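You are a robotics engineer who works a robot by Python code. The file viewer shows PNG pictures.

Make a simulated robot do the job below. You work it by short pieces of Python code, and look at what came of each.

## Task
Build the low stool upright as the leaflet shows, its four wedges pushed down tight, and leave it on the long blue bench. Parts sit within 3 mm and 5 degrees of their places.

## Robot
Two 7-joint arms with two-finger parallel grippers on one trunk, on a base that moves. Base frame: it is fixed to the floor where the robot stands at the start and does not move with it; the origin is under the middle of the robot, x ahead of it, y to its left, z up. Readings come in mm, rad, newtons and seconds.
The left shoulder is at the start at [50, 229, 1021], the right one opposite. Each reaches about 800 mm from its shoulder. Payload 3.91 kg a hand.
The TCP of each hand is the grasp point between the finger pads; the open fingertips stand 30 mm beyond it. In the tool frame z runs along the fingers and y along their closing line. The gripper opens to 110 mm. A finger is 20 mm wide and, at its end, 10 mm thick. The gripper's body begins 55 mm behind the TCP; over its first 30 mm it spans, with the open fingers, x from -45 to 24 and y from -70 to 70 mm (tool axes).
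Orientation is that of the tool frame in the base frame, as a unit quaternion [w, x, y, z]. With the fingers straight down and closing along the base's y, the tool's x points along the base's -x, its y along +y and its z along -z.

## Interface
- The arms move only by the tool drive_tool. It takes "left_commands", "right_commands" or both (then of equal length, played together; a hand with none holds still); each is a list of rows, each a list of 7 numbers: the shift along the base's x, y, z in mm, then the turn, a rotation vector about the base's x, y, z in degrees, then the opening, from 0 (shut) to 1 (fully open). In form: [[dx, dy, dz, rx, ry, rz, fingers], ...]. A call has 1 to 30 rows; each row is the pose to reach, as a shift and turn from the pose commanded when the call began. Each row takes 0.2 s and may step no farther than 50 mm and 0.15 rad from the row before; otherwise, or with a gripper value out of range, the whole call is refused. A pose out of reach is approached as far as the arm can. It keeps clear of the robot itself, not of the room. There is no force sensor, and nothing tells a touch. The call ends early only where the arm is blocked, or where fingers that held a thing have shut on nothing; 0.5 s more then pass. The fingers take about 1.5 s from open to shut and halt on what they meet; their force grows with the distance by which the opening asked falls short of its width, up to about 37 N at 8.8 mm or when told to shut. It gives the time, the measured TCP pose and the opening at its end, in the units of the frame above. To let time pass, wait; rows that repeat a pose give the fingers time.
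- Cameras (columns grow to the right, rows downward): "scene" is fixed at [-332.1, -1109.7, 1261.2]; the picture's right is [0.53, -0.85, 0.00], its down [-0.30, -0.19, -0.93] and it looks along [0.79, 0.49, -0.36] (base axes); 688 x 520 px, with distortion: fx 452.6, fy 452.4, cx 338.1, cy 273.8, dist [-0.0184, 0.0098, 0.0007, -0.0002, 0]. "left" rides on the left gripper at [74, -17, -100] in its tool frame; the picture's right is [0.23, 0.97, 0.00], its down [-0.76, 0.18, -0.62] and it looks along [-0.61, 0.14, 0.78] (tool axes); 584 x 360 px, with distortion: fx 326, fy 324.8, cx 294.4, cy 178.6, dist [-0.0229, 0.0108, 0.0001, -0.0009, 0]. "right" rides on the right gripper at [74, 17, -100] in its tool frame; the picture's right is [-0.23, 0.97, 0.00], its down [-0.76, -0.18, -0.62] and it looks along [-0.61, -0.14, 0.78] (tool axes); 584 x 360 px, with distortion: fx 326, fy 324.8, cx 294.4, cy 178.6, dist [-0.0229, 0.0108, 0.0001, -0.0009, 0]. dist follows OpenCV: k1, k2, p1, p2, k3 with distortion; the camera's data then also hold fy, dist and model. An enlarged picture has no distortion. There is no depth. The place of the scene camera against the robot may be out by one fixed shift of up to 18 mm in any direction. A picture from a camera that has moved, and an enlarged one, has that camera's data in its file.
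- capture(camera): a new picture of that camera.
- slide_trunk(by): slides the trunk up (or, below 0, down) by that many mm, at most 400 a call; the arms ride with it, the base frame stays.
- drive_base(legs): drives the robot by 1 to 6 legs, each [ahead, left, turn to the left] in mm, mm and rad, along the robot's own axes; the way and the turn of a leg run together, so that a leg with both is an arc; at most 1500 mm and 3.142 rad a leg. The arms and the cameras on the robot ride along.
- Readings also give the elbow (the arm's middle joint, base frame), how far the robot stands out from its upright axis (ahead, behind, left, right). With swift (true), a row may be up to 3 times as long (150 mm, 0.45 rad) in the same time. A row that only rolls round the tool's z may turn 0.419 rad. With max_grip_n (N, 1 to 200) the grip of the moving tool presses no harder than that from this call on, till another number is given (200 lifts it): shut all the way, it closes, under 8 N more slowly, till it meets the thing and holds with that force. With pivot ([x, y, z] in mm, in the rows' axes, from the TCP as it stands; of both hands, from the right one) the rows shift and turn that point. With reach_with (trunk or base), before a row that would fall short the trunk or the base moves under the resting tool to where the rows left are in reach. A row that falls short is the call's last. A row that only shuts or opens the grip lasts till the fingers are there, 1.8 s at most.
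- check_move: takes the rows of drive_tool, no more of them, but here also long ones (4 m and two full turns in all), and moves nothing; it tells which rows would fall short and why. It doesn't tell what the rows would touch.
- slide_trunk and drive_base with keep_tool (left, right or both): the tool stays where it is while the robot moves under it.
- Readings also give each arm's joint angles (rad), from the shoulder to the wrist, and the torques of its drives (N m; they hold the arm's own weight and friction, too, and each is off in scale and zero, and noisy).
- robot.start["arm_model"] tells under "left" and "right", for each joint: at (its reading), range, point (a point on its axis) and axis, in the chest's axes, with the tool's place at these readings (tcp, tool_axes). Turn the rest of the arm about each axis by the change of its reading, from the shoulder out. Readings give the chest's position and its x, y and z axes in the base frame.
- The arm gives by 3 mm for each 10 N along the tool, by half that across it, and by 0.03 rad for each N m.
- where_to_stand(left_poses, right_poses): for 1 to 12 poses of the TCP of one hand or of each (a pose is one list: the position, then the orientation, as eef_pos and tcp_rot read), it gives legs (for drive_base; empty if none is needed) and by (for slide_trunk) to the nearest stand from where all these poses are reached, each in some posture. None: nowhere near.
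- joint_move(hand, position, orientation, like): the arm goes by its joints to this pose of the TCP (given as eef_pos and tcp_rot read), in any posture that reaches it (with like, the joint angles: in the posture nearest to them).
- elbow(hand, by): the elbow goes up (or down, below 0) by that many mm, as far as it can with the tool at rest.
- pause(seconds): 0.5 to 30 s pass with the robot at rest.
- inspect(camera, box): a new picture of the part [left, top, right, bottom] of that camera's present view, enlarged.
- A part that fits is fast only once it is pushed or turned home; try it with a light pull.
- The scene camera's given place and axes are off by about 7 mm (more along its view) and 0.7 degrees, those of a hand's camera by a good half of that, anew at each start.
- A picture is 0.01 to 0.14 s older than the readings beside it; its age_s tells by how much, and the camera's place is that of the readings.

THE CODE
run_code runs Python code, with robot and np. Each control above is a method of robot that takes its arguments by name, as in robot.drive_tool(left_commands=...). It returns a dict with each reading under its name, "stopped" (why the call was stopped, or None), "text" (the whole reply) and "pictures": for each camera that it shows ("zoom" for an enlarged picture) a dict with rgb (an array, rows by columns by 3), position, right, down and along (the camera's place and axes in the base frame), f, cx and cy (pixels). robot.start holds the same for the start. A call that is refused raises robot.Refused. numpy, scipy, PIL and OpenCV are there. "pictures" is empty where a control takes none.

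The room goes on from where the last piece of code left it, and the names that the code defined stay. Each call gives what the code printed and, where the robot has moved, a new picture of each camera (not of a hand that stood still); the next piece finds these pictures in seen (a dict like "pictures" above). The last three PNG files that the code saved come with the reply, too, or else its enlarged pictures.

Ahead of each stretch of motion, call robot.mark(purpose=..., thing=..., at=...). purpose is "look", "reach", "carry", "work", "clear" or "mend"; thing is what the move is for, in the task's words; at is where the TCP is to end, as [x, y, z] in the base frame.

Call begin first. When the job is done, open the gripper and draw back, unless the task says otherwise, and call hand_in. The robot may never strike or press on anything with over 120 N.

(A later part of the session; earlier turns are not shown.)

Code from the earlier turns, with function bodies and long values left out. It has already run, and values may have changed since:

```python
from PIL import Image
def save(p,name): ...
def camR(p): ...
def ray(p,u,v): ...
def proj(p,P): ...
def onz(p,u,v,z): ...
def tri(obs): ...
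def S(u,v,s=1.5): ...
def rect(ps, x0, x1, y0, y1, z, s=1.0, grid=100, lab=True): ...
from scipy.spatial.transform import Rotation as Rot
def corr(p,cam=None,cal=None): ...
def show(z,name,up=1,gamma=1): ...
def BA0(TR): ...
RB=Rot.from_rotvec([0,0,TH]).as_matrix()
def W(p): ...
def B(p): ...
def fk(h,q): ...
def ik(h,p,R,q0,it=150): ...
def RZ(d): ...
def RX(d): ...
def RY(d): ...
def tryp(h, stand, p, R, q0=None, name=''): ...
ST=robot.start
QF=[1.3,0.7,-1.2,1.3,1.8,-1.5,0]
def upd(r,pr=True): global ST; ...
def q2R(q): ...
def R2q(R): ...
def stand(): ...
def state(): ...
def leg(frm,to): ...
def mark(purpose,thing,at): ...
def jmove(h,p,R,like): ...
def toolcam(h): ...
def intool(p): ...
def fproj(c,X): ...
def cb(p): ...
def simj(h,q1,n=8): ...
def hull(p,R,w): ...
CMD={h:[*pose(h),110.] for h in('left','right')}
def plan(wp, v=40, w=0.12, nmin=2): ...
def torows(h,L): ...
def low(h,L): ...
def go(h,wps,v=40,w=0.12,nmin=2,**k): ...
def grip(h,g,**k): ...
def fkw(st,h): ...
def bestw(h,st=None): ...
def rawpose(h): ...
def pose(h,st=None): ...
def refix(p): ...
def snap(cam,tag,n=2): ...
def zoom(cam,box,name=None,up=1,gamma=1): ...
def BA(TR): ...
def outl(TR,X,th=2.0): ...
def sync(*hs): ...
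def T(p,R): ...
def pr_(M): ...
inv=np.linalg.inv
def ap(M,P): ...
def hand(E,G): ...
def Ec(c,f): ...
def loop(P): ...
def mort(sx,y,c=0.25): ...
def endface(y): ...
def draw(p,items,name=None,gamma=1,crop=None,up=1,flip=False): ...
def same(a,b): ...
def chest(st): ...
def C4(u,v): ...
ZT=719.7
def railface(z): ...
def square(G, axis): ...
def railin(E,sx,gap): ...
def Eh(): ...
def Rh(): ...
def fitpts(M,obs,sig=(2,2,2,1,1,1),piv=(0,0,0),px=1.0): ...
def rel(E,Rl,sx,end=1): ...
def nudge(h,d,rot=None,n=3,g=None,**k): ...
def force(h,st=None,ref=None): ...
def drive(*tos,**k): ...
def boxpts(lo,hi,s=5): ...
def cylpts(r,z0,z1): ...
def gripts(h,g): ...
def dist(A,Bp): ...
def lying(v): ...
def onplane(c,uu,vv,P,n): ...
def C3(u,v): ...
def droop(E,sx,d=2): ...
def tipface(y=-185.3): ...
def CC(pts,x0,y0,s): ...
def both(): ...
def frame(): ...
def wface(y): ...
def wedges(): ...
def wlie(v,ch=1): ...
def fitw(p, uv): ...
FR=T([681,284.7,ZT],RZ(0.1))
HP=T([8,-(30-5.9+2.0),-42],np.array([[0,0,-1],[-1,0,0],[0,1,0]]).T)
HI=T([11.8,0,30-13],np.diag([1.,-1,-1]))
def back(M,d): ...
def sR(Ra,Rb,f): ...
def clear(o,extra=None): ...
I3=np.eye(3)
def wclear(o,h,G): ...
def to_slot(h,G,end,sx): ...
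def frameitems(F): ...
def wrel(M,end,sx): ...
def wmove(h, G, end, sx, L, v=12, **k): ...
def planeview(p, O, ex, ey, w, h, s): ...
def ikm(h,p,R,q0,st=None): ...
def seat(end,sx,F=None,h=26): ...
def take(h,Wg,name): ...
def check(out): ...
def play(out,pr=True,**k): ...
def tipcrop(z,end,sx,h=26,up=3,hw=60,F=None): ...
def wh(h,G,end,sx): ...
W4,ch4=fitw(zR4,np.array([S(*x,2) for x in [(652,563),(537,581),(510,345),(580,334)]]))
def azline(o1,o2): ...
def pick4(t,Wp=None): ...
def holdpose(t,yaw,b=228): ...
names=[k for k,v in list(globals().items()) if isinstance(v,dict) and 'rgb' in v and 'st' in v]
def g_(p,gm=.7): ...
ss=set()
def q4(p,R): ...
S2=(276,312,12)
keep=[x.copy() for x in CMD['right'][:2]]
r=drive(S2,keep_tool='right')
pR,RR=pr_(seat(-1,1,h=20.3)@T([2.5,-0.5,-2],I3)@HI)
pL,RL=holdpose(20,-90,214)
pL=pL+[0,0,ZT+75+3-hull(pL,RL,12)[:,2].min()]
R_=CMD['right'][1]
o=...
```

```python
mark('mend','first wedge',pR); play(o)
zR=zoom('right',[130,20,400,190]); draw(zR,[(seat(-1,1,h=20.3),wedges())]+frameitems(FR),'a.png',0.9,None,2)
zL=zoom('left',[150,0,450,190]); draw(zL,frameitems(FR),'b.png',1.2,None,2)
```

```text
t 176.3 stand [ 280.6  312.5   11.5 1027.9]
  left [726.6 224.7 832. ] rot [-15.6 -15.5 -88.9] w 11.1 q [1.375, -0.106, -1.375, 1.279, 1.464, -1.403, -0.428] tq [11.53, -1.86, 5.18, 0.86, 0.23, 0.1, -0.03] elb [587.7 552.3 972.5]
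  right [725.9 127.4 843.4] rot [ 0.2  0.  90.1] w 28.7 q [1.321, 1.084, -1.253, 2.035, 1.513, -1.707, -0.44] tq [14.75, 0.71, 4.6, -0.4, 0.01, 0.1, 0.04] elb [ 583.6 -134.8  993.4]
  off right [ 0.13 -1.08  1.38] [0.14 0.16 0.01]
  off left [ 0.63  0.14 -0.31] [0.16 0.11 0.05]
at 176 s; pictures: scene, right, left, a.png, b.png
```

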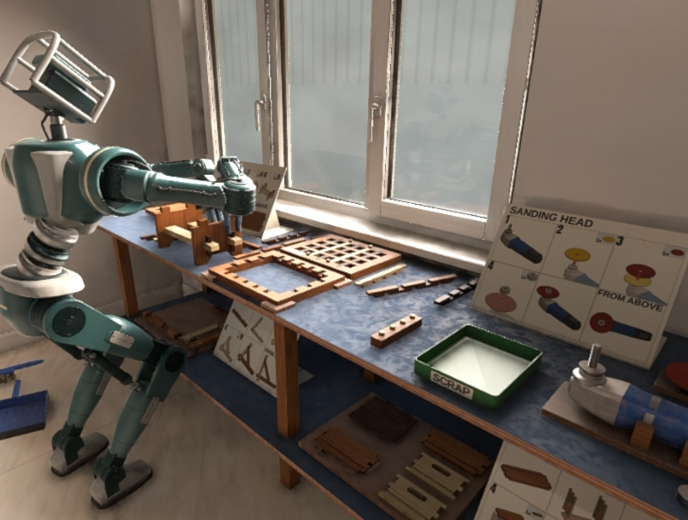

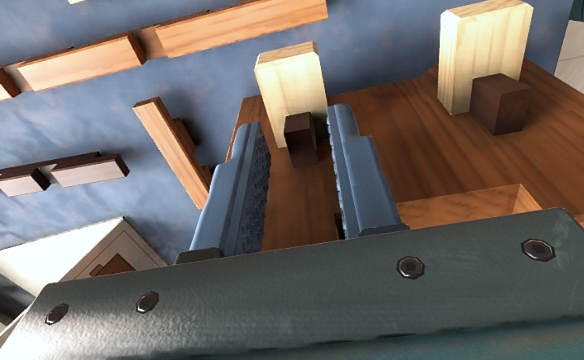

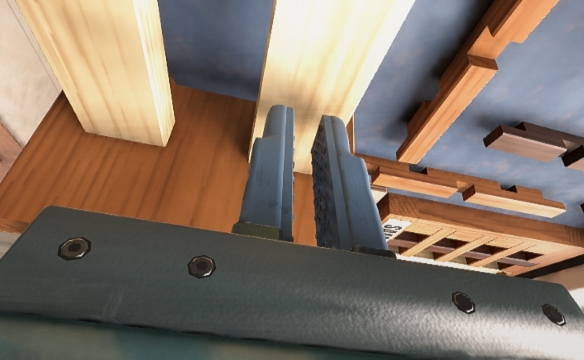

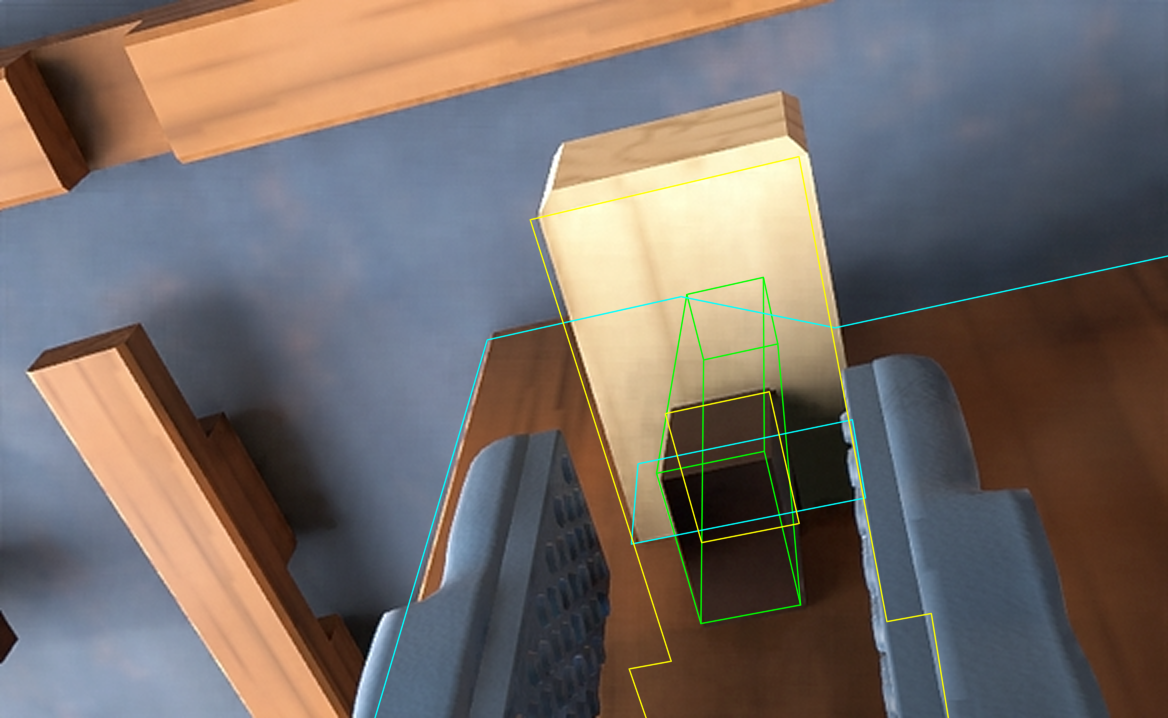

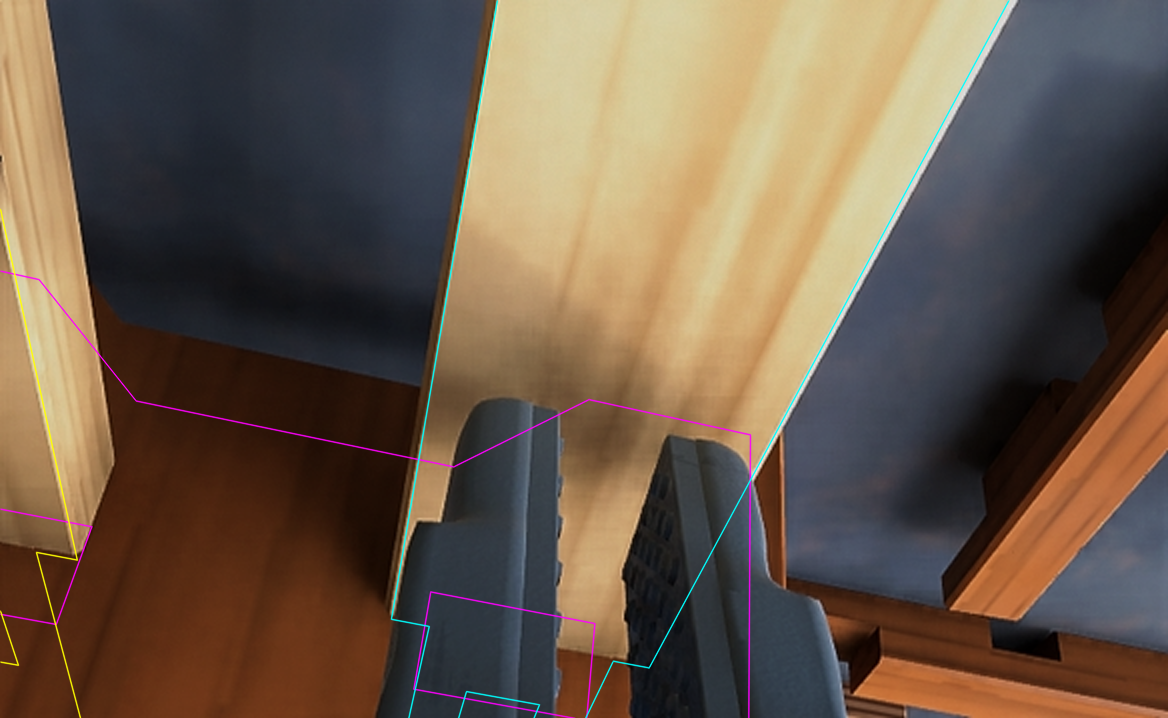

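```python
ref=ST
mark('mend','first wedge',pR)
o=plan({'right':[(pR+[0,0.5,-0.5],RR,22)],'left':[(pL+[0,0,-9.5],RL,12)]},v=10)
o['right'].append((pR+[0,0.5,-0.5],RR,0)); o['left'].append(o['left'][-1])
play({h:o[h][:-1] for h in o},pr=False); grip('right',0)
print(force('left',ref=ref),force('right',ref=ref), pose('left')[0]-CMD['left'][0])
GR=square(inv(T(*pose('right')))@seat(-1,1,h=20.4),1); wrel(Rh(),-1,1)
zR0=zoom('right',[130,20,400,190]); draw(zR0,[(Rh(),wedges())]+frameitems(FR),'a.png',0.9,None,2)
zs0=zoom('scene',[190,215,250,260]); Image.fromarray(np.hstack([tipcrop(zs0,-1,-1),tipcrop(zs0,-1,1)])).save('b.png')
```

```text
off right [ 0.02 -0.57  0.84] [0.12 0.15 0.05]
  off left [0.25 1.24 7.23] [-0.17 -0.02  0.01]
t 178.1 stand [ 280.6  312.5   11.5 1026.9]
  left [726.2 225.9 827.1] rot [-15.8 -15.8 -89. ] w 11.1 q [1.382, -0.096, -1.398, 1.286, 1.48, -1.377, -0.429] tq [7.51, -0.86, 0.37, 0.09, -0.56, -0.32, -0.03] elb [588.6 554.4 969.2]
  right [726.  130.3 829.7] rot [ 0.1 -0.2 90. ] w 10.8 q [1.34, 1.084, -1.318, 2.035, 1.497, -1.658, -0.433] tq [14.59, 0.78, 4.81, 0.19, 0.31, -0.02, 0.05] elb [ 582.  -134.5  991.9]
  off right [ 0.2  -0.72  0.24] [ 0.19 -0.07 -0.08]
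[  0.6  -1.2 -13.3] [-2.2 -0.2  1.2] [0.2 1.3 7.3]
wedge head [-0.   -0.26 20.4 ] tip [ -0.    -0.18 -48.6 ] angles [ 0.07 -0.   -0.08]
at 178 s; pictures: scene, right, left, a.png, b.png
```

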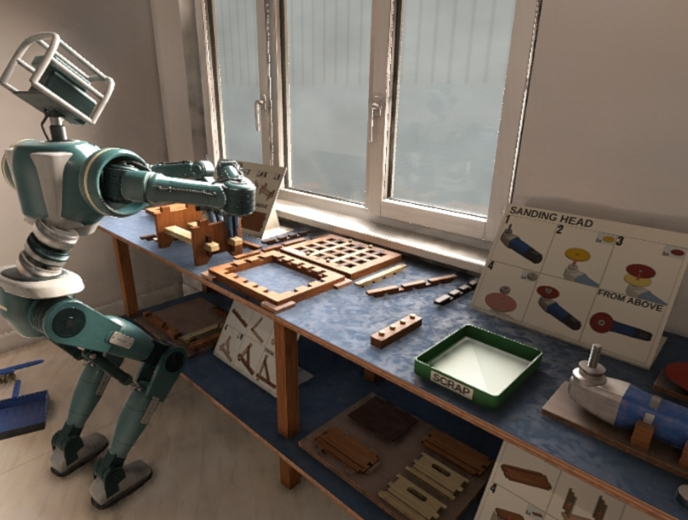

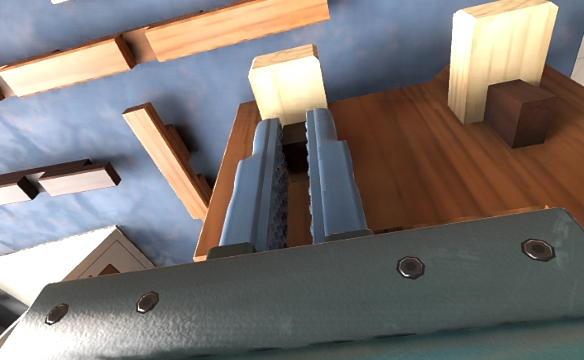

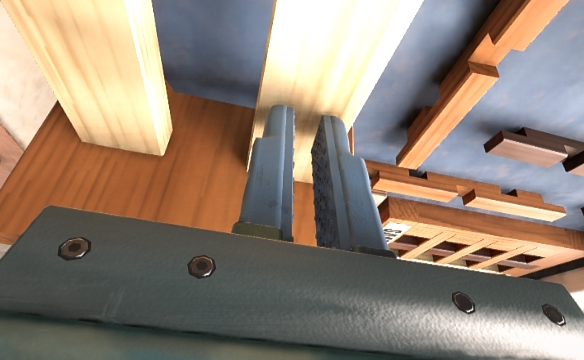

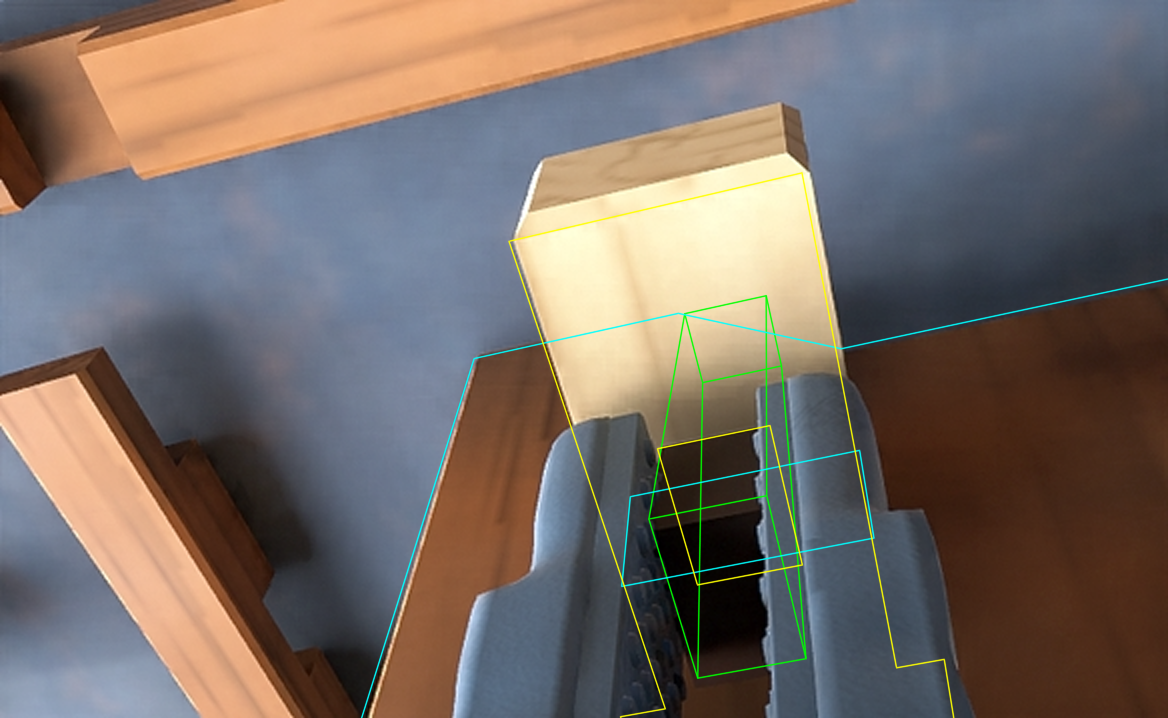

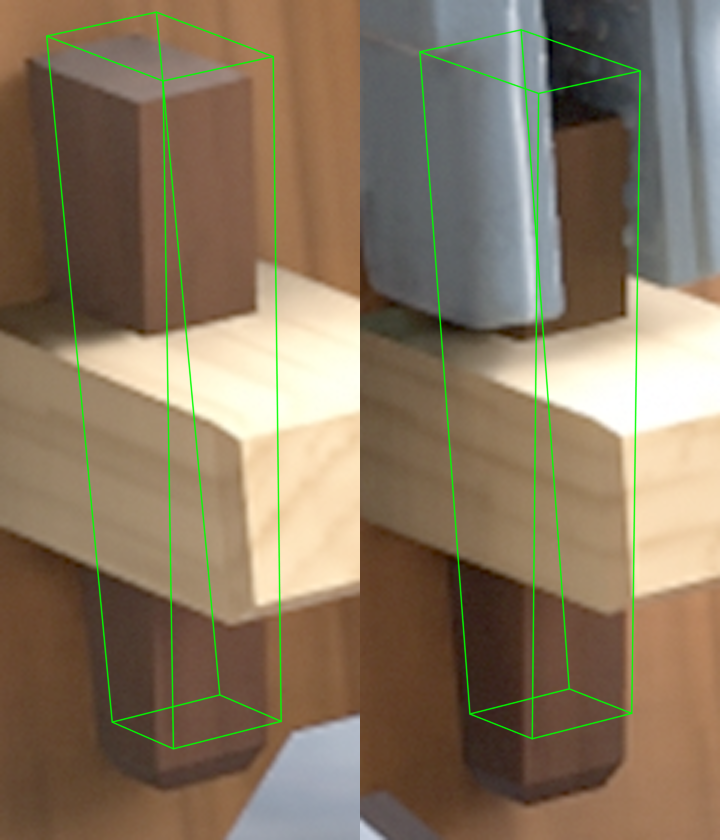

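```python
mark('mend','first wedge',CMD['right'][0]+[0,0,11])
play(plan({'right':[(CMD['right'][0]+[0,0,11],None,0)],'left':[(CMD['left'][0]+[0,0,-3],None,None)]},v=4),pr=False)
print(force('left',ref=ref),force('right',ref=ref), pose('left')[0]); wrel(Rh(),-1,1)
zR=zoom('right',[130,20,400,190]); draw(zR,[(Rh(),wedges())]+frameitems(FR),'a.png',0.9,None,2)
zs=zoom('scene',[190,215,250,260]); Image.fromarray(np.hstack([tipcrop(zs,-1,-1),tipcrop(zs,-1,1),tipcrop(zs0,-1,1)])).save('b.png')
```

```text
off right [ 0.21 -0.82 -0.04] [-0.06  0.05 -0.04]
  off left [ 0.53  1.46 10.4 ] [-0.12 -0.18 -0.09]
[ -0.8  -1.3 -15.1] [1.5 3.3 2.6] [726.5 226.1 827.2]
wedge head [ 0.16 -0.29 31.05] tip [  0.46  -0.35 -37.95] angles [-0.05 -0.25 -0.04]
at 179 s; pictures: scene, right, a.png, b.png
```

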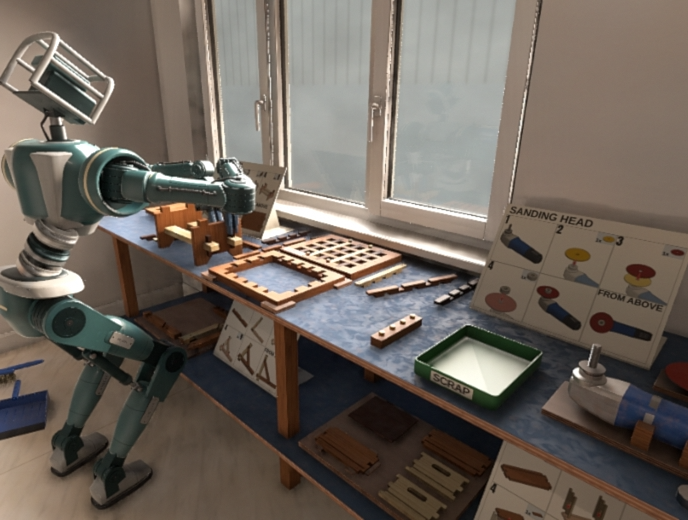

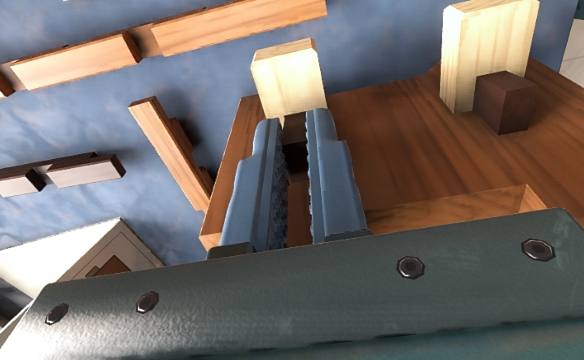

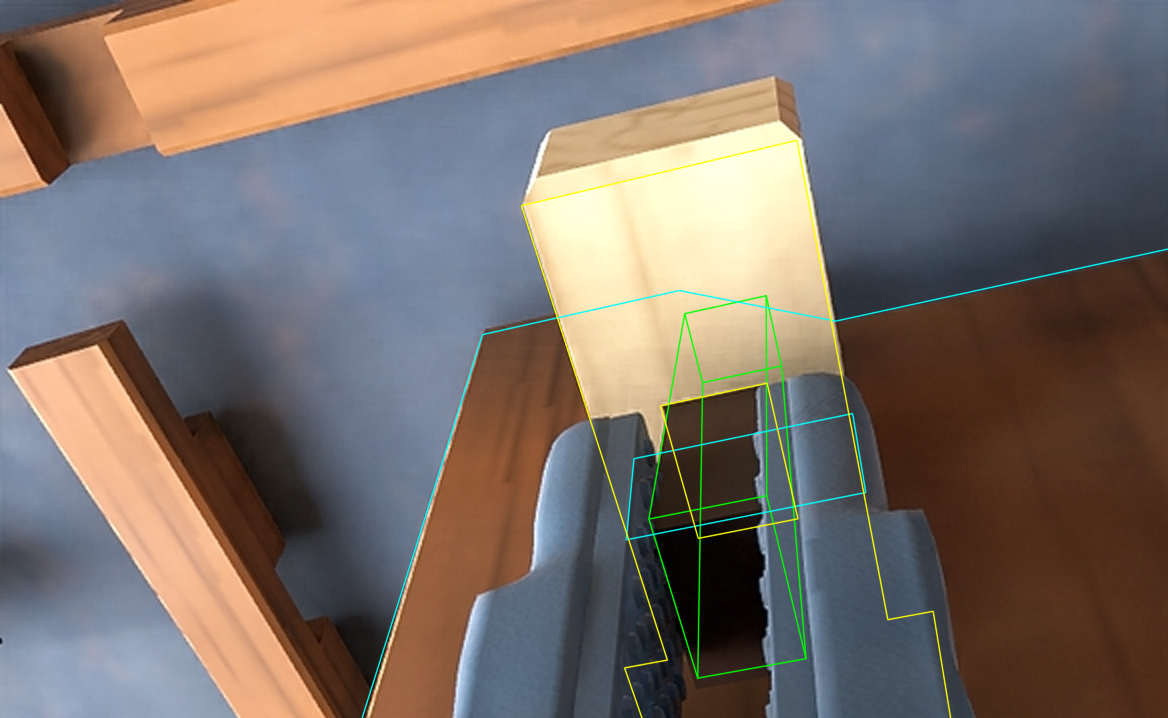

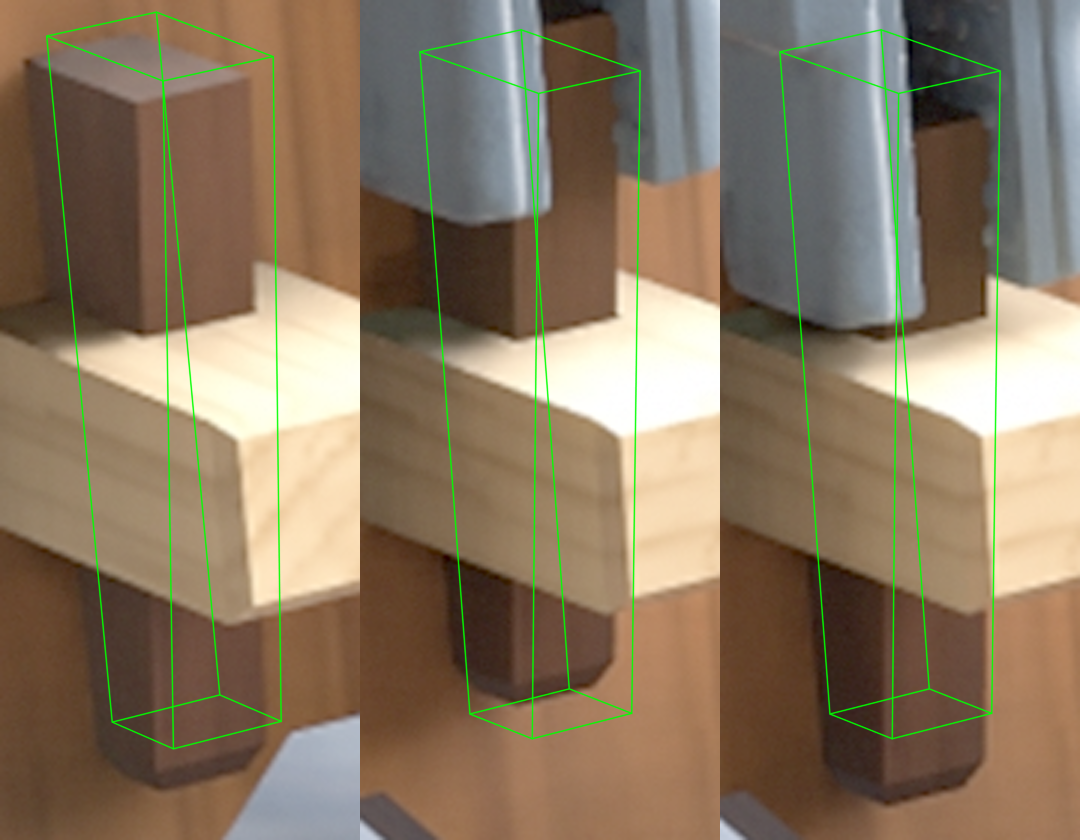

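```python
mark('mend','first wedge',CMD['right'][0]+[0,0,-10.8])
play(plan({'right':[(CMD['right'][0]+[0,0,-10.8],None,0)],'left':[(CMD['left'][0]+[0,2,20],None,None)]},v=6),pr=False)
print(force('left',ref=ref),force('right',ref=ref), pose('left')[0]); wrel(Rh(),-1,1)
zR=zoom('right',[130,20,400,190]); draw(zR,[(Rh(),wedges())]+frameitems(FR),'a.png',0.9,None,2)
zs=zoom('scene',[190,215,250,260]); Image.fromarray(np.hstack([tipcrop(zs,-1,-1),tipcrop(zs,-1,1),tipcrop(zs0,-1,1)])).save('b.png')
```

```text
off right [0.82 0.91 2.81] [0.06 0.04 0.13]
  off left [-0.86  1.13 -1.47] [ 0.16  0.13 -0.  ]
[-0.1 -1.6 -0.6] [ 2.   2.1 -5.3] [725.1 227.7 835.3]
wedge head [-1.6   0.29 23.13] tip [ -1.44   0.24 -45.87] angles [-0.04 -0.13  0.13]
at 181 s; pictures: scene, right, left, a.png, b.png
```

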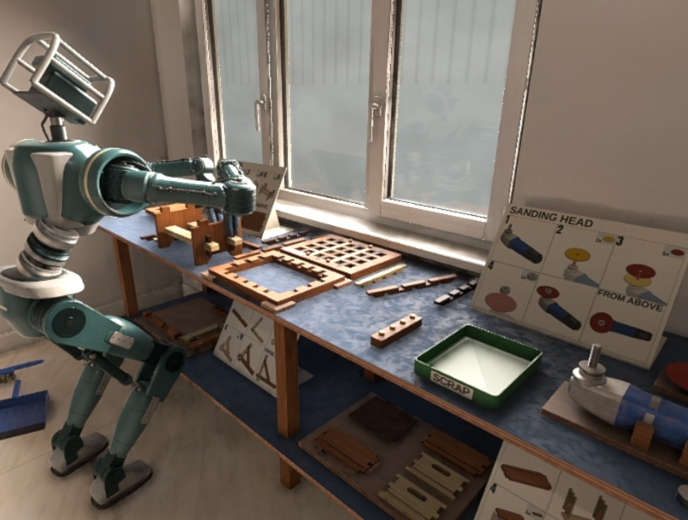

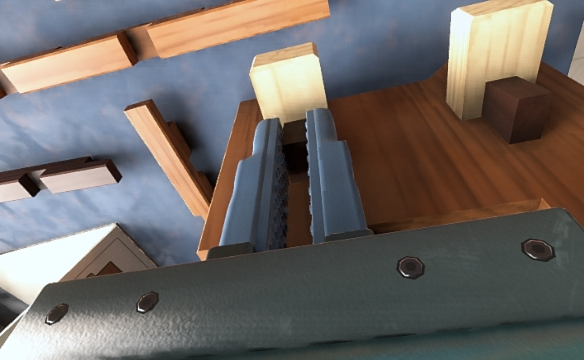

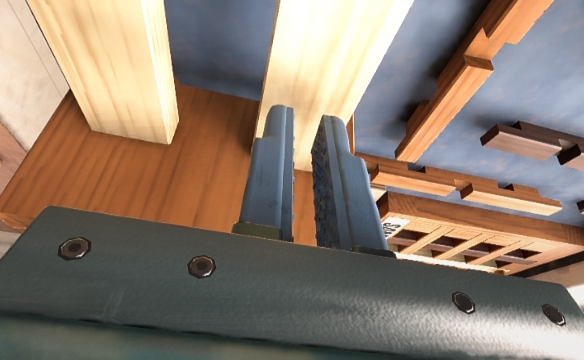

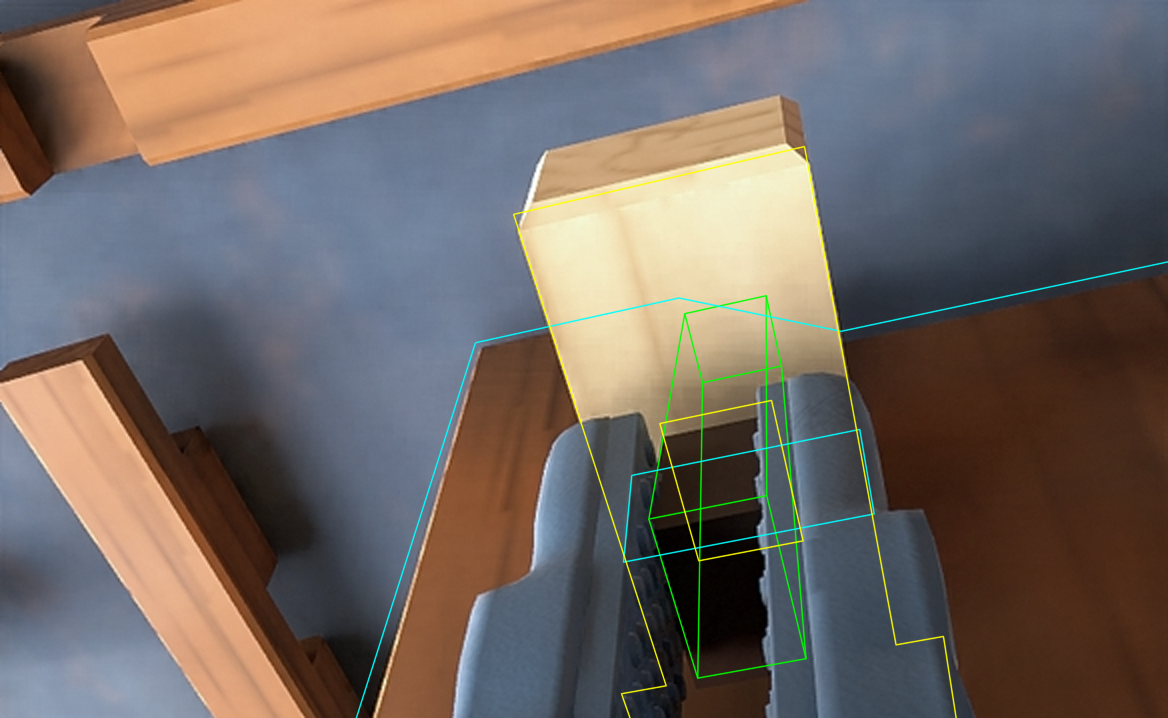

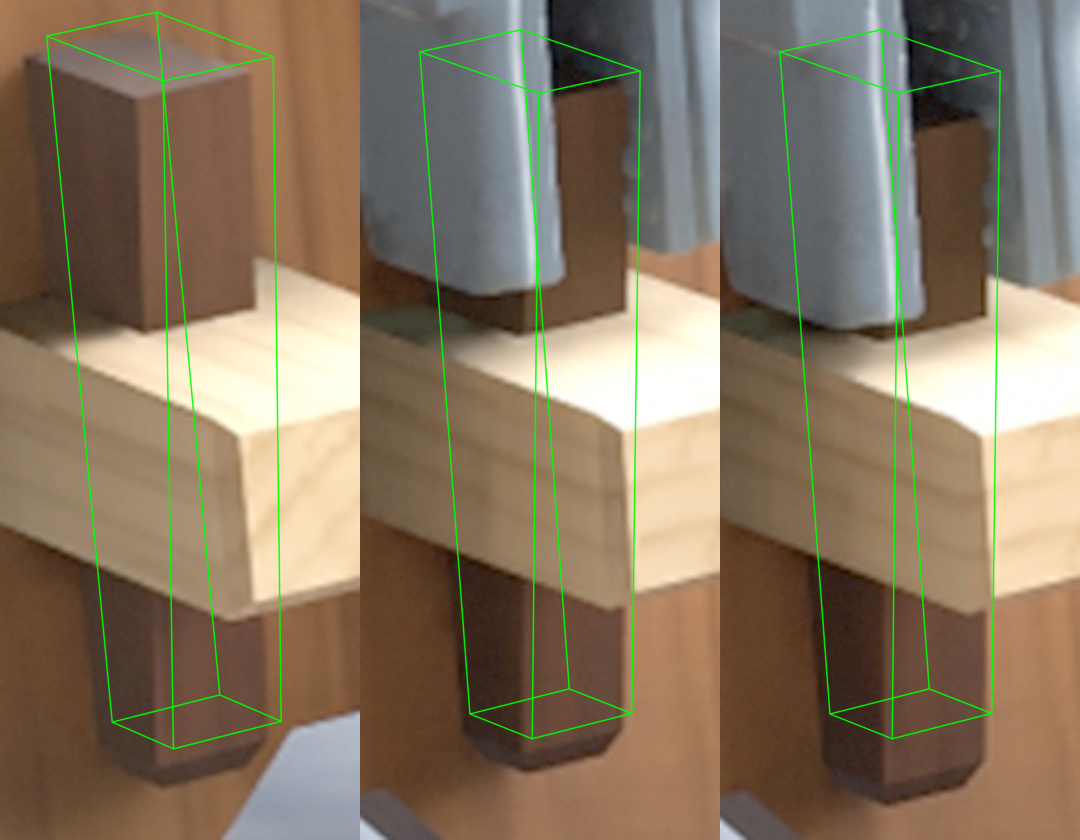

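```python
mark('work','first wedge',CMD['right'][0]+[0,0,6])
nudge('right',[0,0,6],pr=False)
print(force('right',ref=ref)); wrel(Rh(),-1,1)
zR2=zoom('right',[130,20,400,190]); draw(zR2,[(Rh(),wedges())]+frameitems(FR),'a.png',0.9,None,2)
zs2=zoom('scene',[190,215,250,260]); Image.fromarray(np.hstack([tipcrop(zs2,-1,-1),tipcrop(zs2,-1,1),tipcrop(zs,-1,1)])).save('b.png')
```

```text
off right [ 0.44 -0.48 -0.23] [ 0.05  0.05 -0.08]
[-0.7  0.4  0.6]
wedge head [-0.21 -0.05 26.09] tip [ -0.04  -0.11 -42.91] angles [-0.05 -0.14 -0.08]
at 182 s; pictures: scene, right, a.png, b.png
```

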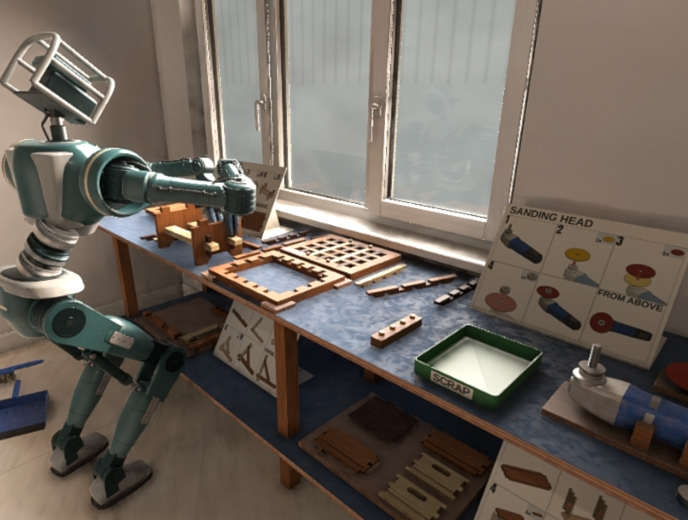

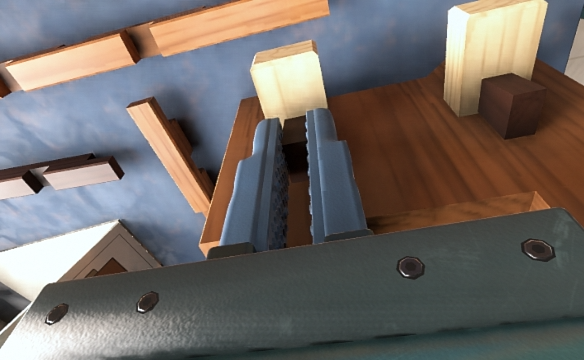

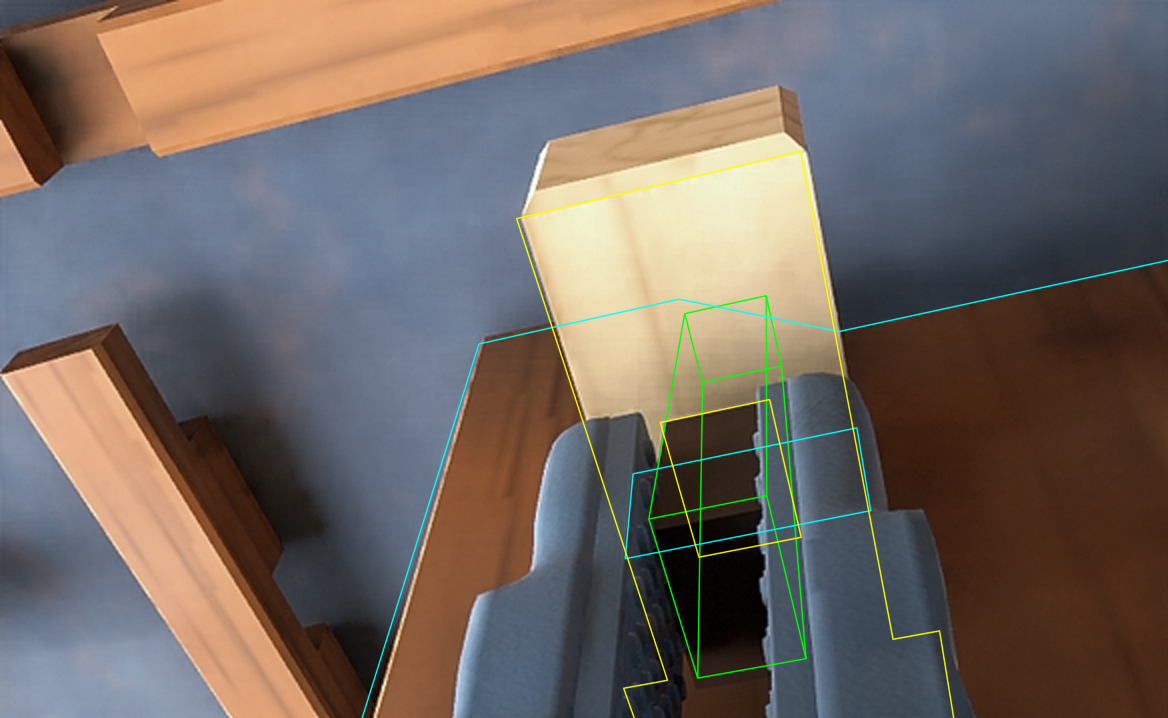

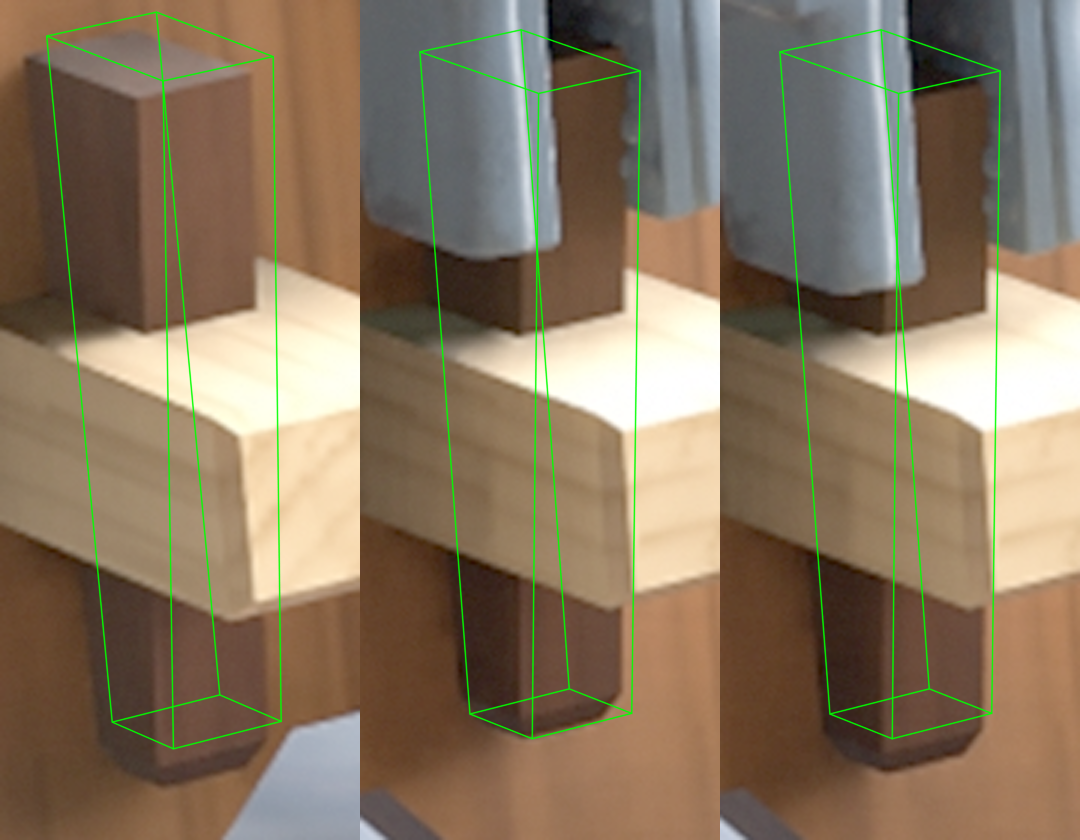

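```python
GR=GR@T([0,0,1.2],I3)
p=CMD['right'][0].copy()
mark('work','first wedge',p+[0,0,-8.5])
go('right',[(p+[0,-1,20],None,0),(p+[0,-.3,2],None,0),(p+[0,0,-8.5],None,0)],v=7,pr=False)
print(force('right',ref=ref)); wrel(Rh(),-1,1)
zR=zoom('right',[130,20,400,190]); draw(zR,[(Rh(),wedges())]+frameitems(FR),'a.png',0.9,None,2)
zs3=zoom('scene',[190,215,250,260]); Image.fromarray(np.hstack([tipcrop(zs3,-1,-1),tipcrop(zs3,-1,1),tipcrop(zs,-1,1)])).save('b.png')
```

```text
off right [ 1.46 -0.43  3.54] [ 0.23 -0.11 -0.03]
[  1.8   1.5 -11.5]
wedge head [-0.3   0.99 22.61] tip [ -0.35   1.12 -46.39] angles [ 0.11  0.04 -0.03]
at 184 s; pictures: scene, right, a.png, b.png
```

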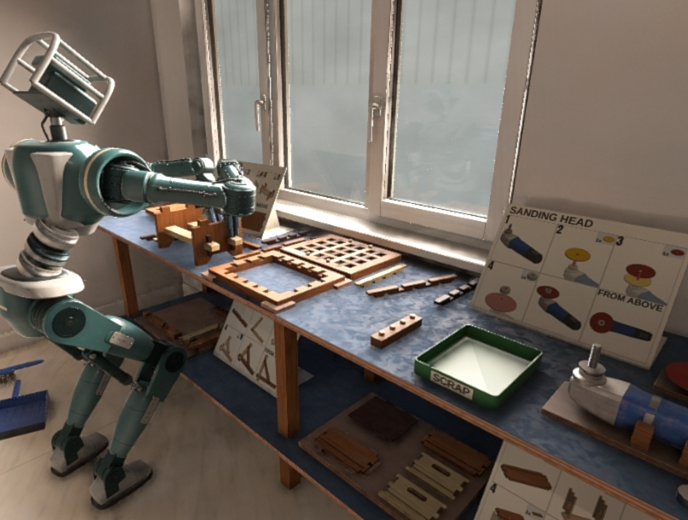

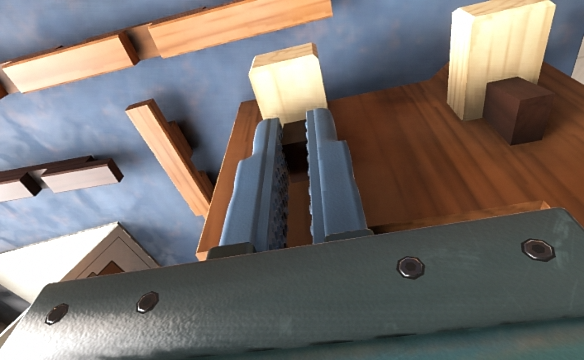

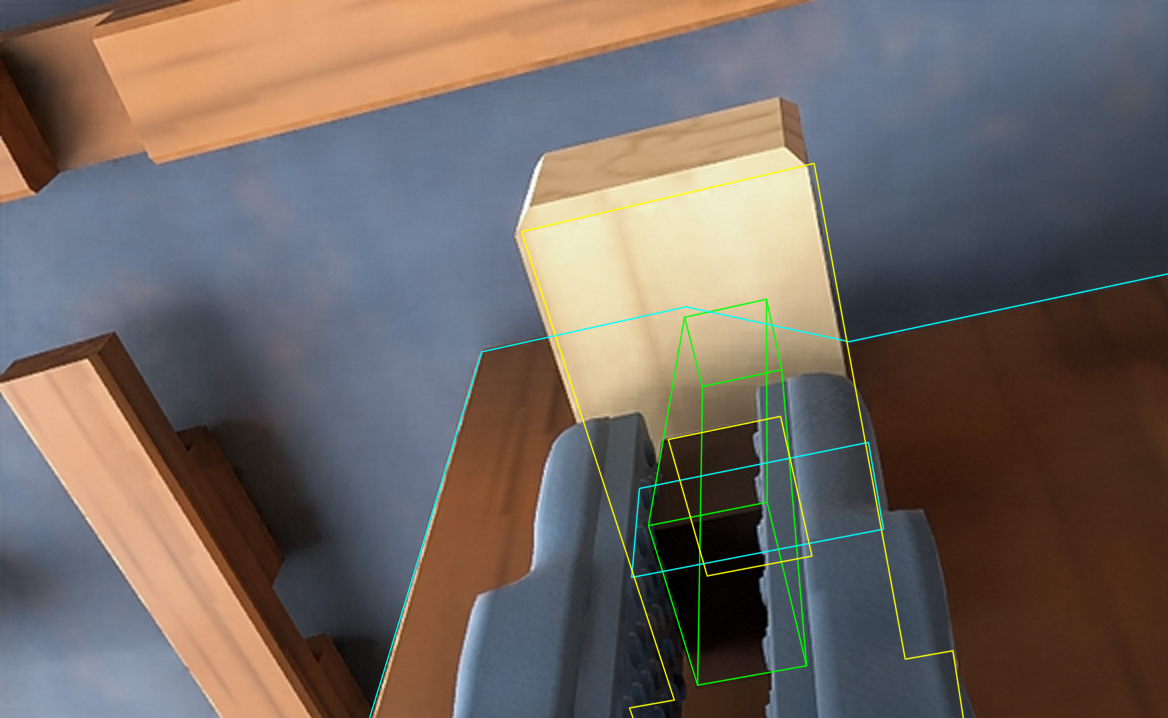

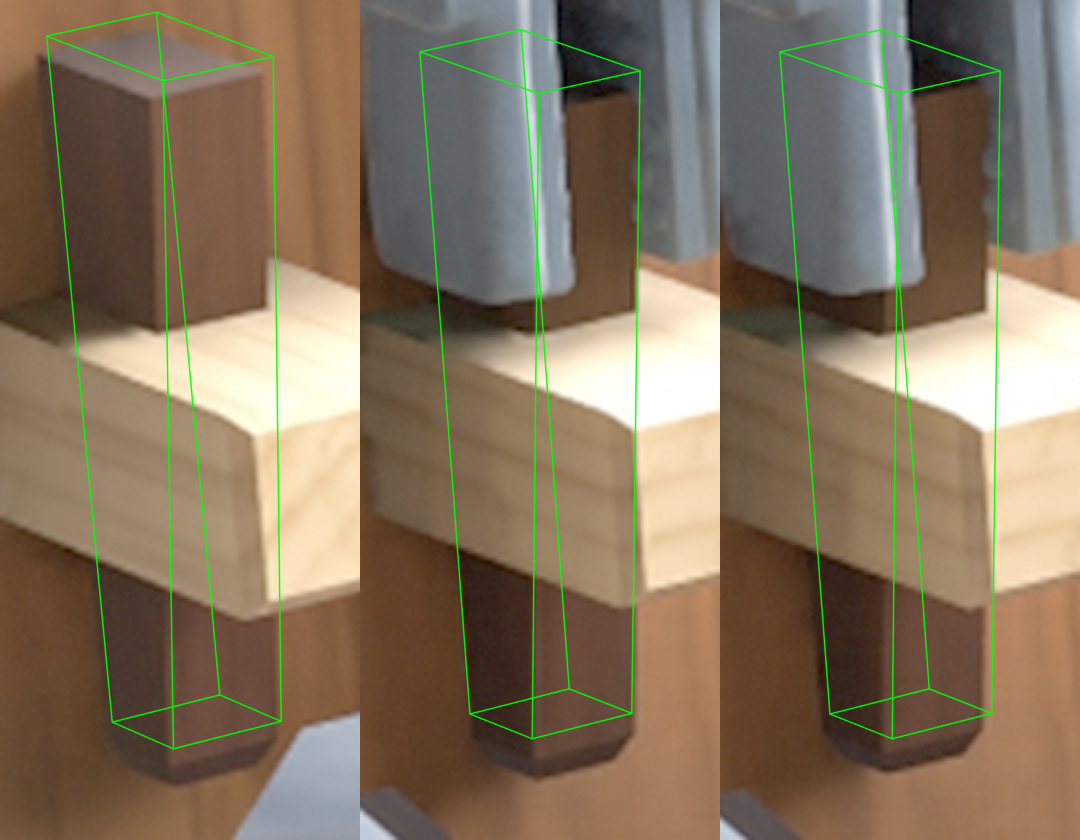

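```python
mark('work','first wedge',CMD['right'][0]+[0,0,7.2])
nudge('right',[0,0,7.2],pr=False)
print(force('right',ref=ref)); wrel(Rh(),-1,1)
zs4=zoom('scene',[190,215,250,260]); Image.fromarray(np.hstack([tipcrop(zs4,-1,-1),tipcrop(zs4,-1,1),tipcrop(zs3,-1,1)])).save('b.png')
```

```text
off right [ 0.23 -0.78 -2.03] [ 0.15  0.05 -0.07]
[ 0.1 -1.5  5.4]
wedge head [ 0.07 -0.26 24.21] tip [  0.12  -0.33 -44.79] angles [-0.05 -0.04 -0.07]
at 185 s; pictures: scene, b.png
```

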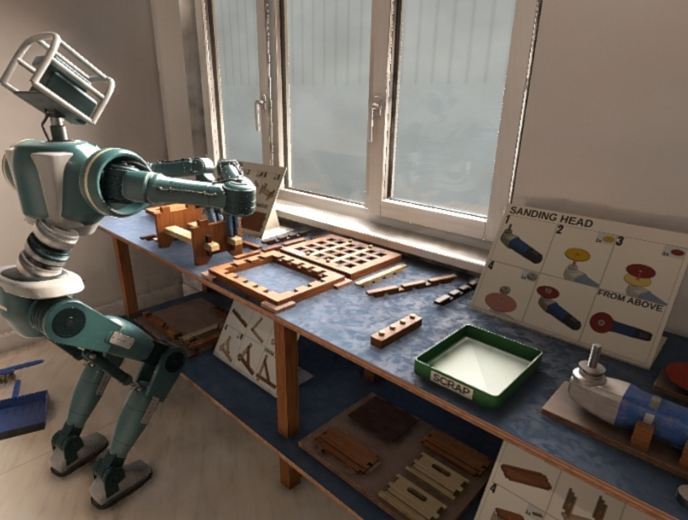

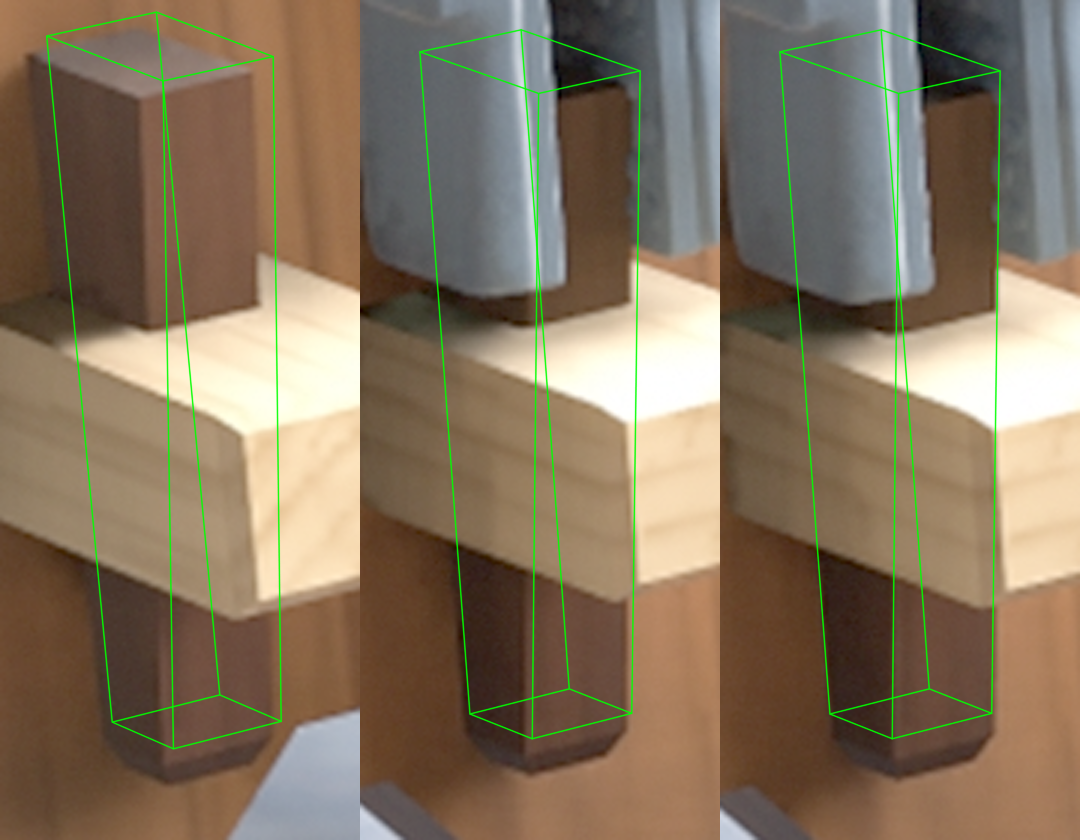

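```python
from scipy.ndimage import map_coordinates, gaussian_filter1d
def wprofile(z,end,sx,dy=0,F=None):
    M=seat(end,sx,F,h=26); zz=np.arange(12,-84,-0.05); out=[]
    im=np.asarray(z['rgb']).astype(float).mean(2)
    for y in np.linspace(-2,3,11)*1+dy:
        P=np.c_[20.6+zz*np.tan(np.radians(8)),np.full_like(zz,y),zz]; uv=fproj(cb(z),ap(M,P)); out.append(map_coordinates(im,[uv[:,1],uv[:,0]],order=1))
    return zz,np.mean(out,0)
def wdepth(z,end,sx,dy=-1):
    zz,I=wprofile(z,end,sx,dy); g=gaussian_filter1d(I,6,order=1)
    m=(zz<-21)&(zz>-31); slot=zz[m][np.argmax(g[m])]
    m=(zz<-64)&(zz>-80); ch=zz[m][np.argmin(g[m])]; tip=zz[m][np.argmax(g[m])]
    m=(zz<ch+69+2)&(zz>ch+69-2); hd=zz[m][np.argmax(abs(g[m]))]
    return np.round([hd-slot,69+ch-slot,hd-ch,ch-tip,slot],2)
L=[(v['st']['time'] if 'time' in v['st'] else 0,k) for k,v in list(globals().items()) if isinstance(v,dict) and v.get('cam')=='scene' and 'st' in v and v['f']>3000]
with np.printoptions(precision=2):
  for t,k in sorted(L):
    z=globals()[k]; uv=fproj(cb(z),ap(seat(-1,1),[0,0,-30]))[0]
    if 0<uv[0]<z['rgb'].shape[1] and 0<uv[1]<z['rgb'].shape[0]: print(k,t,'w1',wdepth(z,-1,1),'w2',wdepth(z,-1,-1,-2))
```

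```text
zz 84.1 w1 [ 15.25  15.7   68.55  -6.55 -21.  ] w2 [ 28.    27.95  69.05  11.8  -24.65]
zs1 131.9 w1 [ 20.25  19.8   69.45   2.4  -26.15] w2 [ 23.7  23.6  69.1   8.3 -25.8]
zs0 178.1 w1 [ 21.55  21.    69.55   2.4  -26.  ] w2 [ 24.2   23.85  69.35   2.4  -25.85]
zs 181.1 w1 [ 24.5   23.9   69.6    2.35 -25.4 ] w2 [ 24.35  23.85  69.5    2.4  -25.45]
zs2 182.0 w1 [ 28.3   27.8   69.5    2.4  -25.35] w2 [ 24.35  23.85  69.5    2.4  -25.45]
zs3 184.1 w1 [ 23.55  23.15  69.4    2.4  -25.6 ] w2 [ 24.25  23.9   69.35   2.35 -25.7 ]
zs4 185.0 w1 [ 23.45  22.95  69.5    2.35 -24.7 ] w2 [ 24.3   23.85  69.45   2.4  -25.35]
at 185 s; pictures: none, as the robot has not moved
```

```python
def pick4(t,Wp=None):
    M=(W4 if Wp is None else Wp)@HP; tip=ap(M,[0,0,30]); R=Rot.from_rotvec(M[:3,1]*np.radians(-t)).as_matrix()@M[:3,:3]
    p=tip-R[:,2]*30; p[2]+=ZT+1.8-hull(p,R,16)[:,2].min()
    return p,R
pP,RP=pick4(33); G4=inv(T(pP,RP))@W4; print(pP,low('right',[(pP,RP,36)]))
RIn=pr_(seat(1,1)@HI)[1]
res=[]
ang=lambda A,B_:np.degrees(Rot.from_matrix(A@B_.T).magnitude())
for yaw in (60,80,100,120):
  for el in (15,30,45):
    for roll in (0,25,50,75):
      Rw=RZ(yaw)@RY(-el)@RX(-roll)@wlie([0,0,180])[:3,:3]
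      for pos in ([700,340,990],):
        M=T(pos,Rw); pr,Rr=hand(M,G4); pl,Rl=pr_(M@HI)
        m1,q1,e1=ikm('right',pr,Rr,QF); m2,q2,e2=ikm('left',pl,Rl,QF)
        res.append((ang(Rr,RP)+ang(Rl,RIn),min(m1,m2),yaw,el,roll,ang(Rr,RP),ang(Rl,RIn),q1,q2,e1[3],e2[3],e1[5],e2[5]))
for r_ in sorted(res,key=lambda t:t[0]):
    if r_[1]>.3 and r_[0]<200: print(*[np.round(x,2) if np.ndim(x)==0 else np.round(x,1) for x in r_])
```

```text
[1062.7   90.9  752.1] [[ 1.8 61. ]]
199.28 0.56 100 45 0 109.3 89.98 [ 0.6  0.8 -0.4  1.9  2.1 -1.2 -0.8] [ 1.4  0.4 -1.   1.7  1.8 -1.3 -1.9] [564.3 -81.4 855.1] [545.2 712.5 997.8] [ 750.6   99.3 1007. ] [ 686.3  486.2 1136.4]
at 185 s; pictures: none, as the robot has not moved
```

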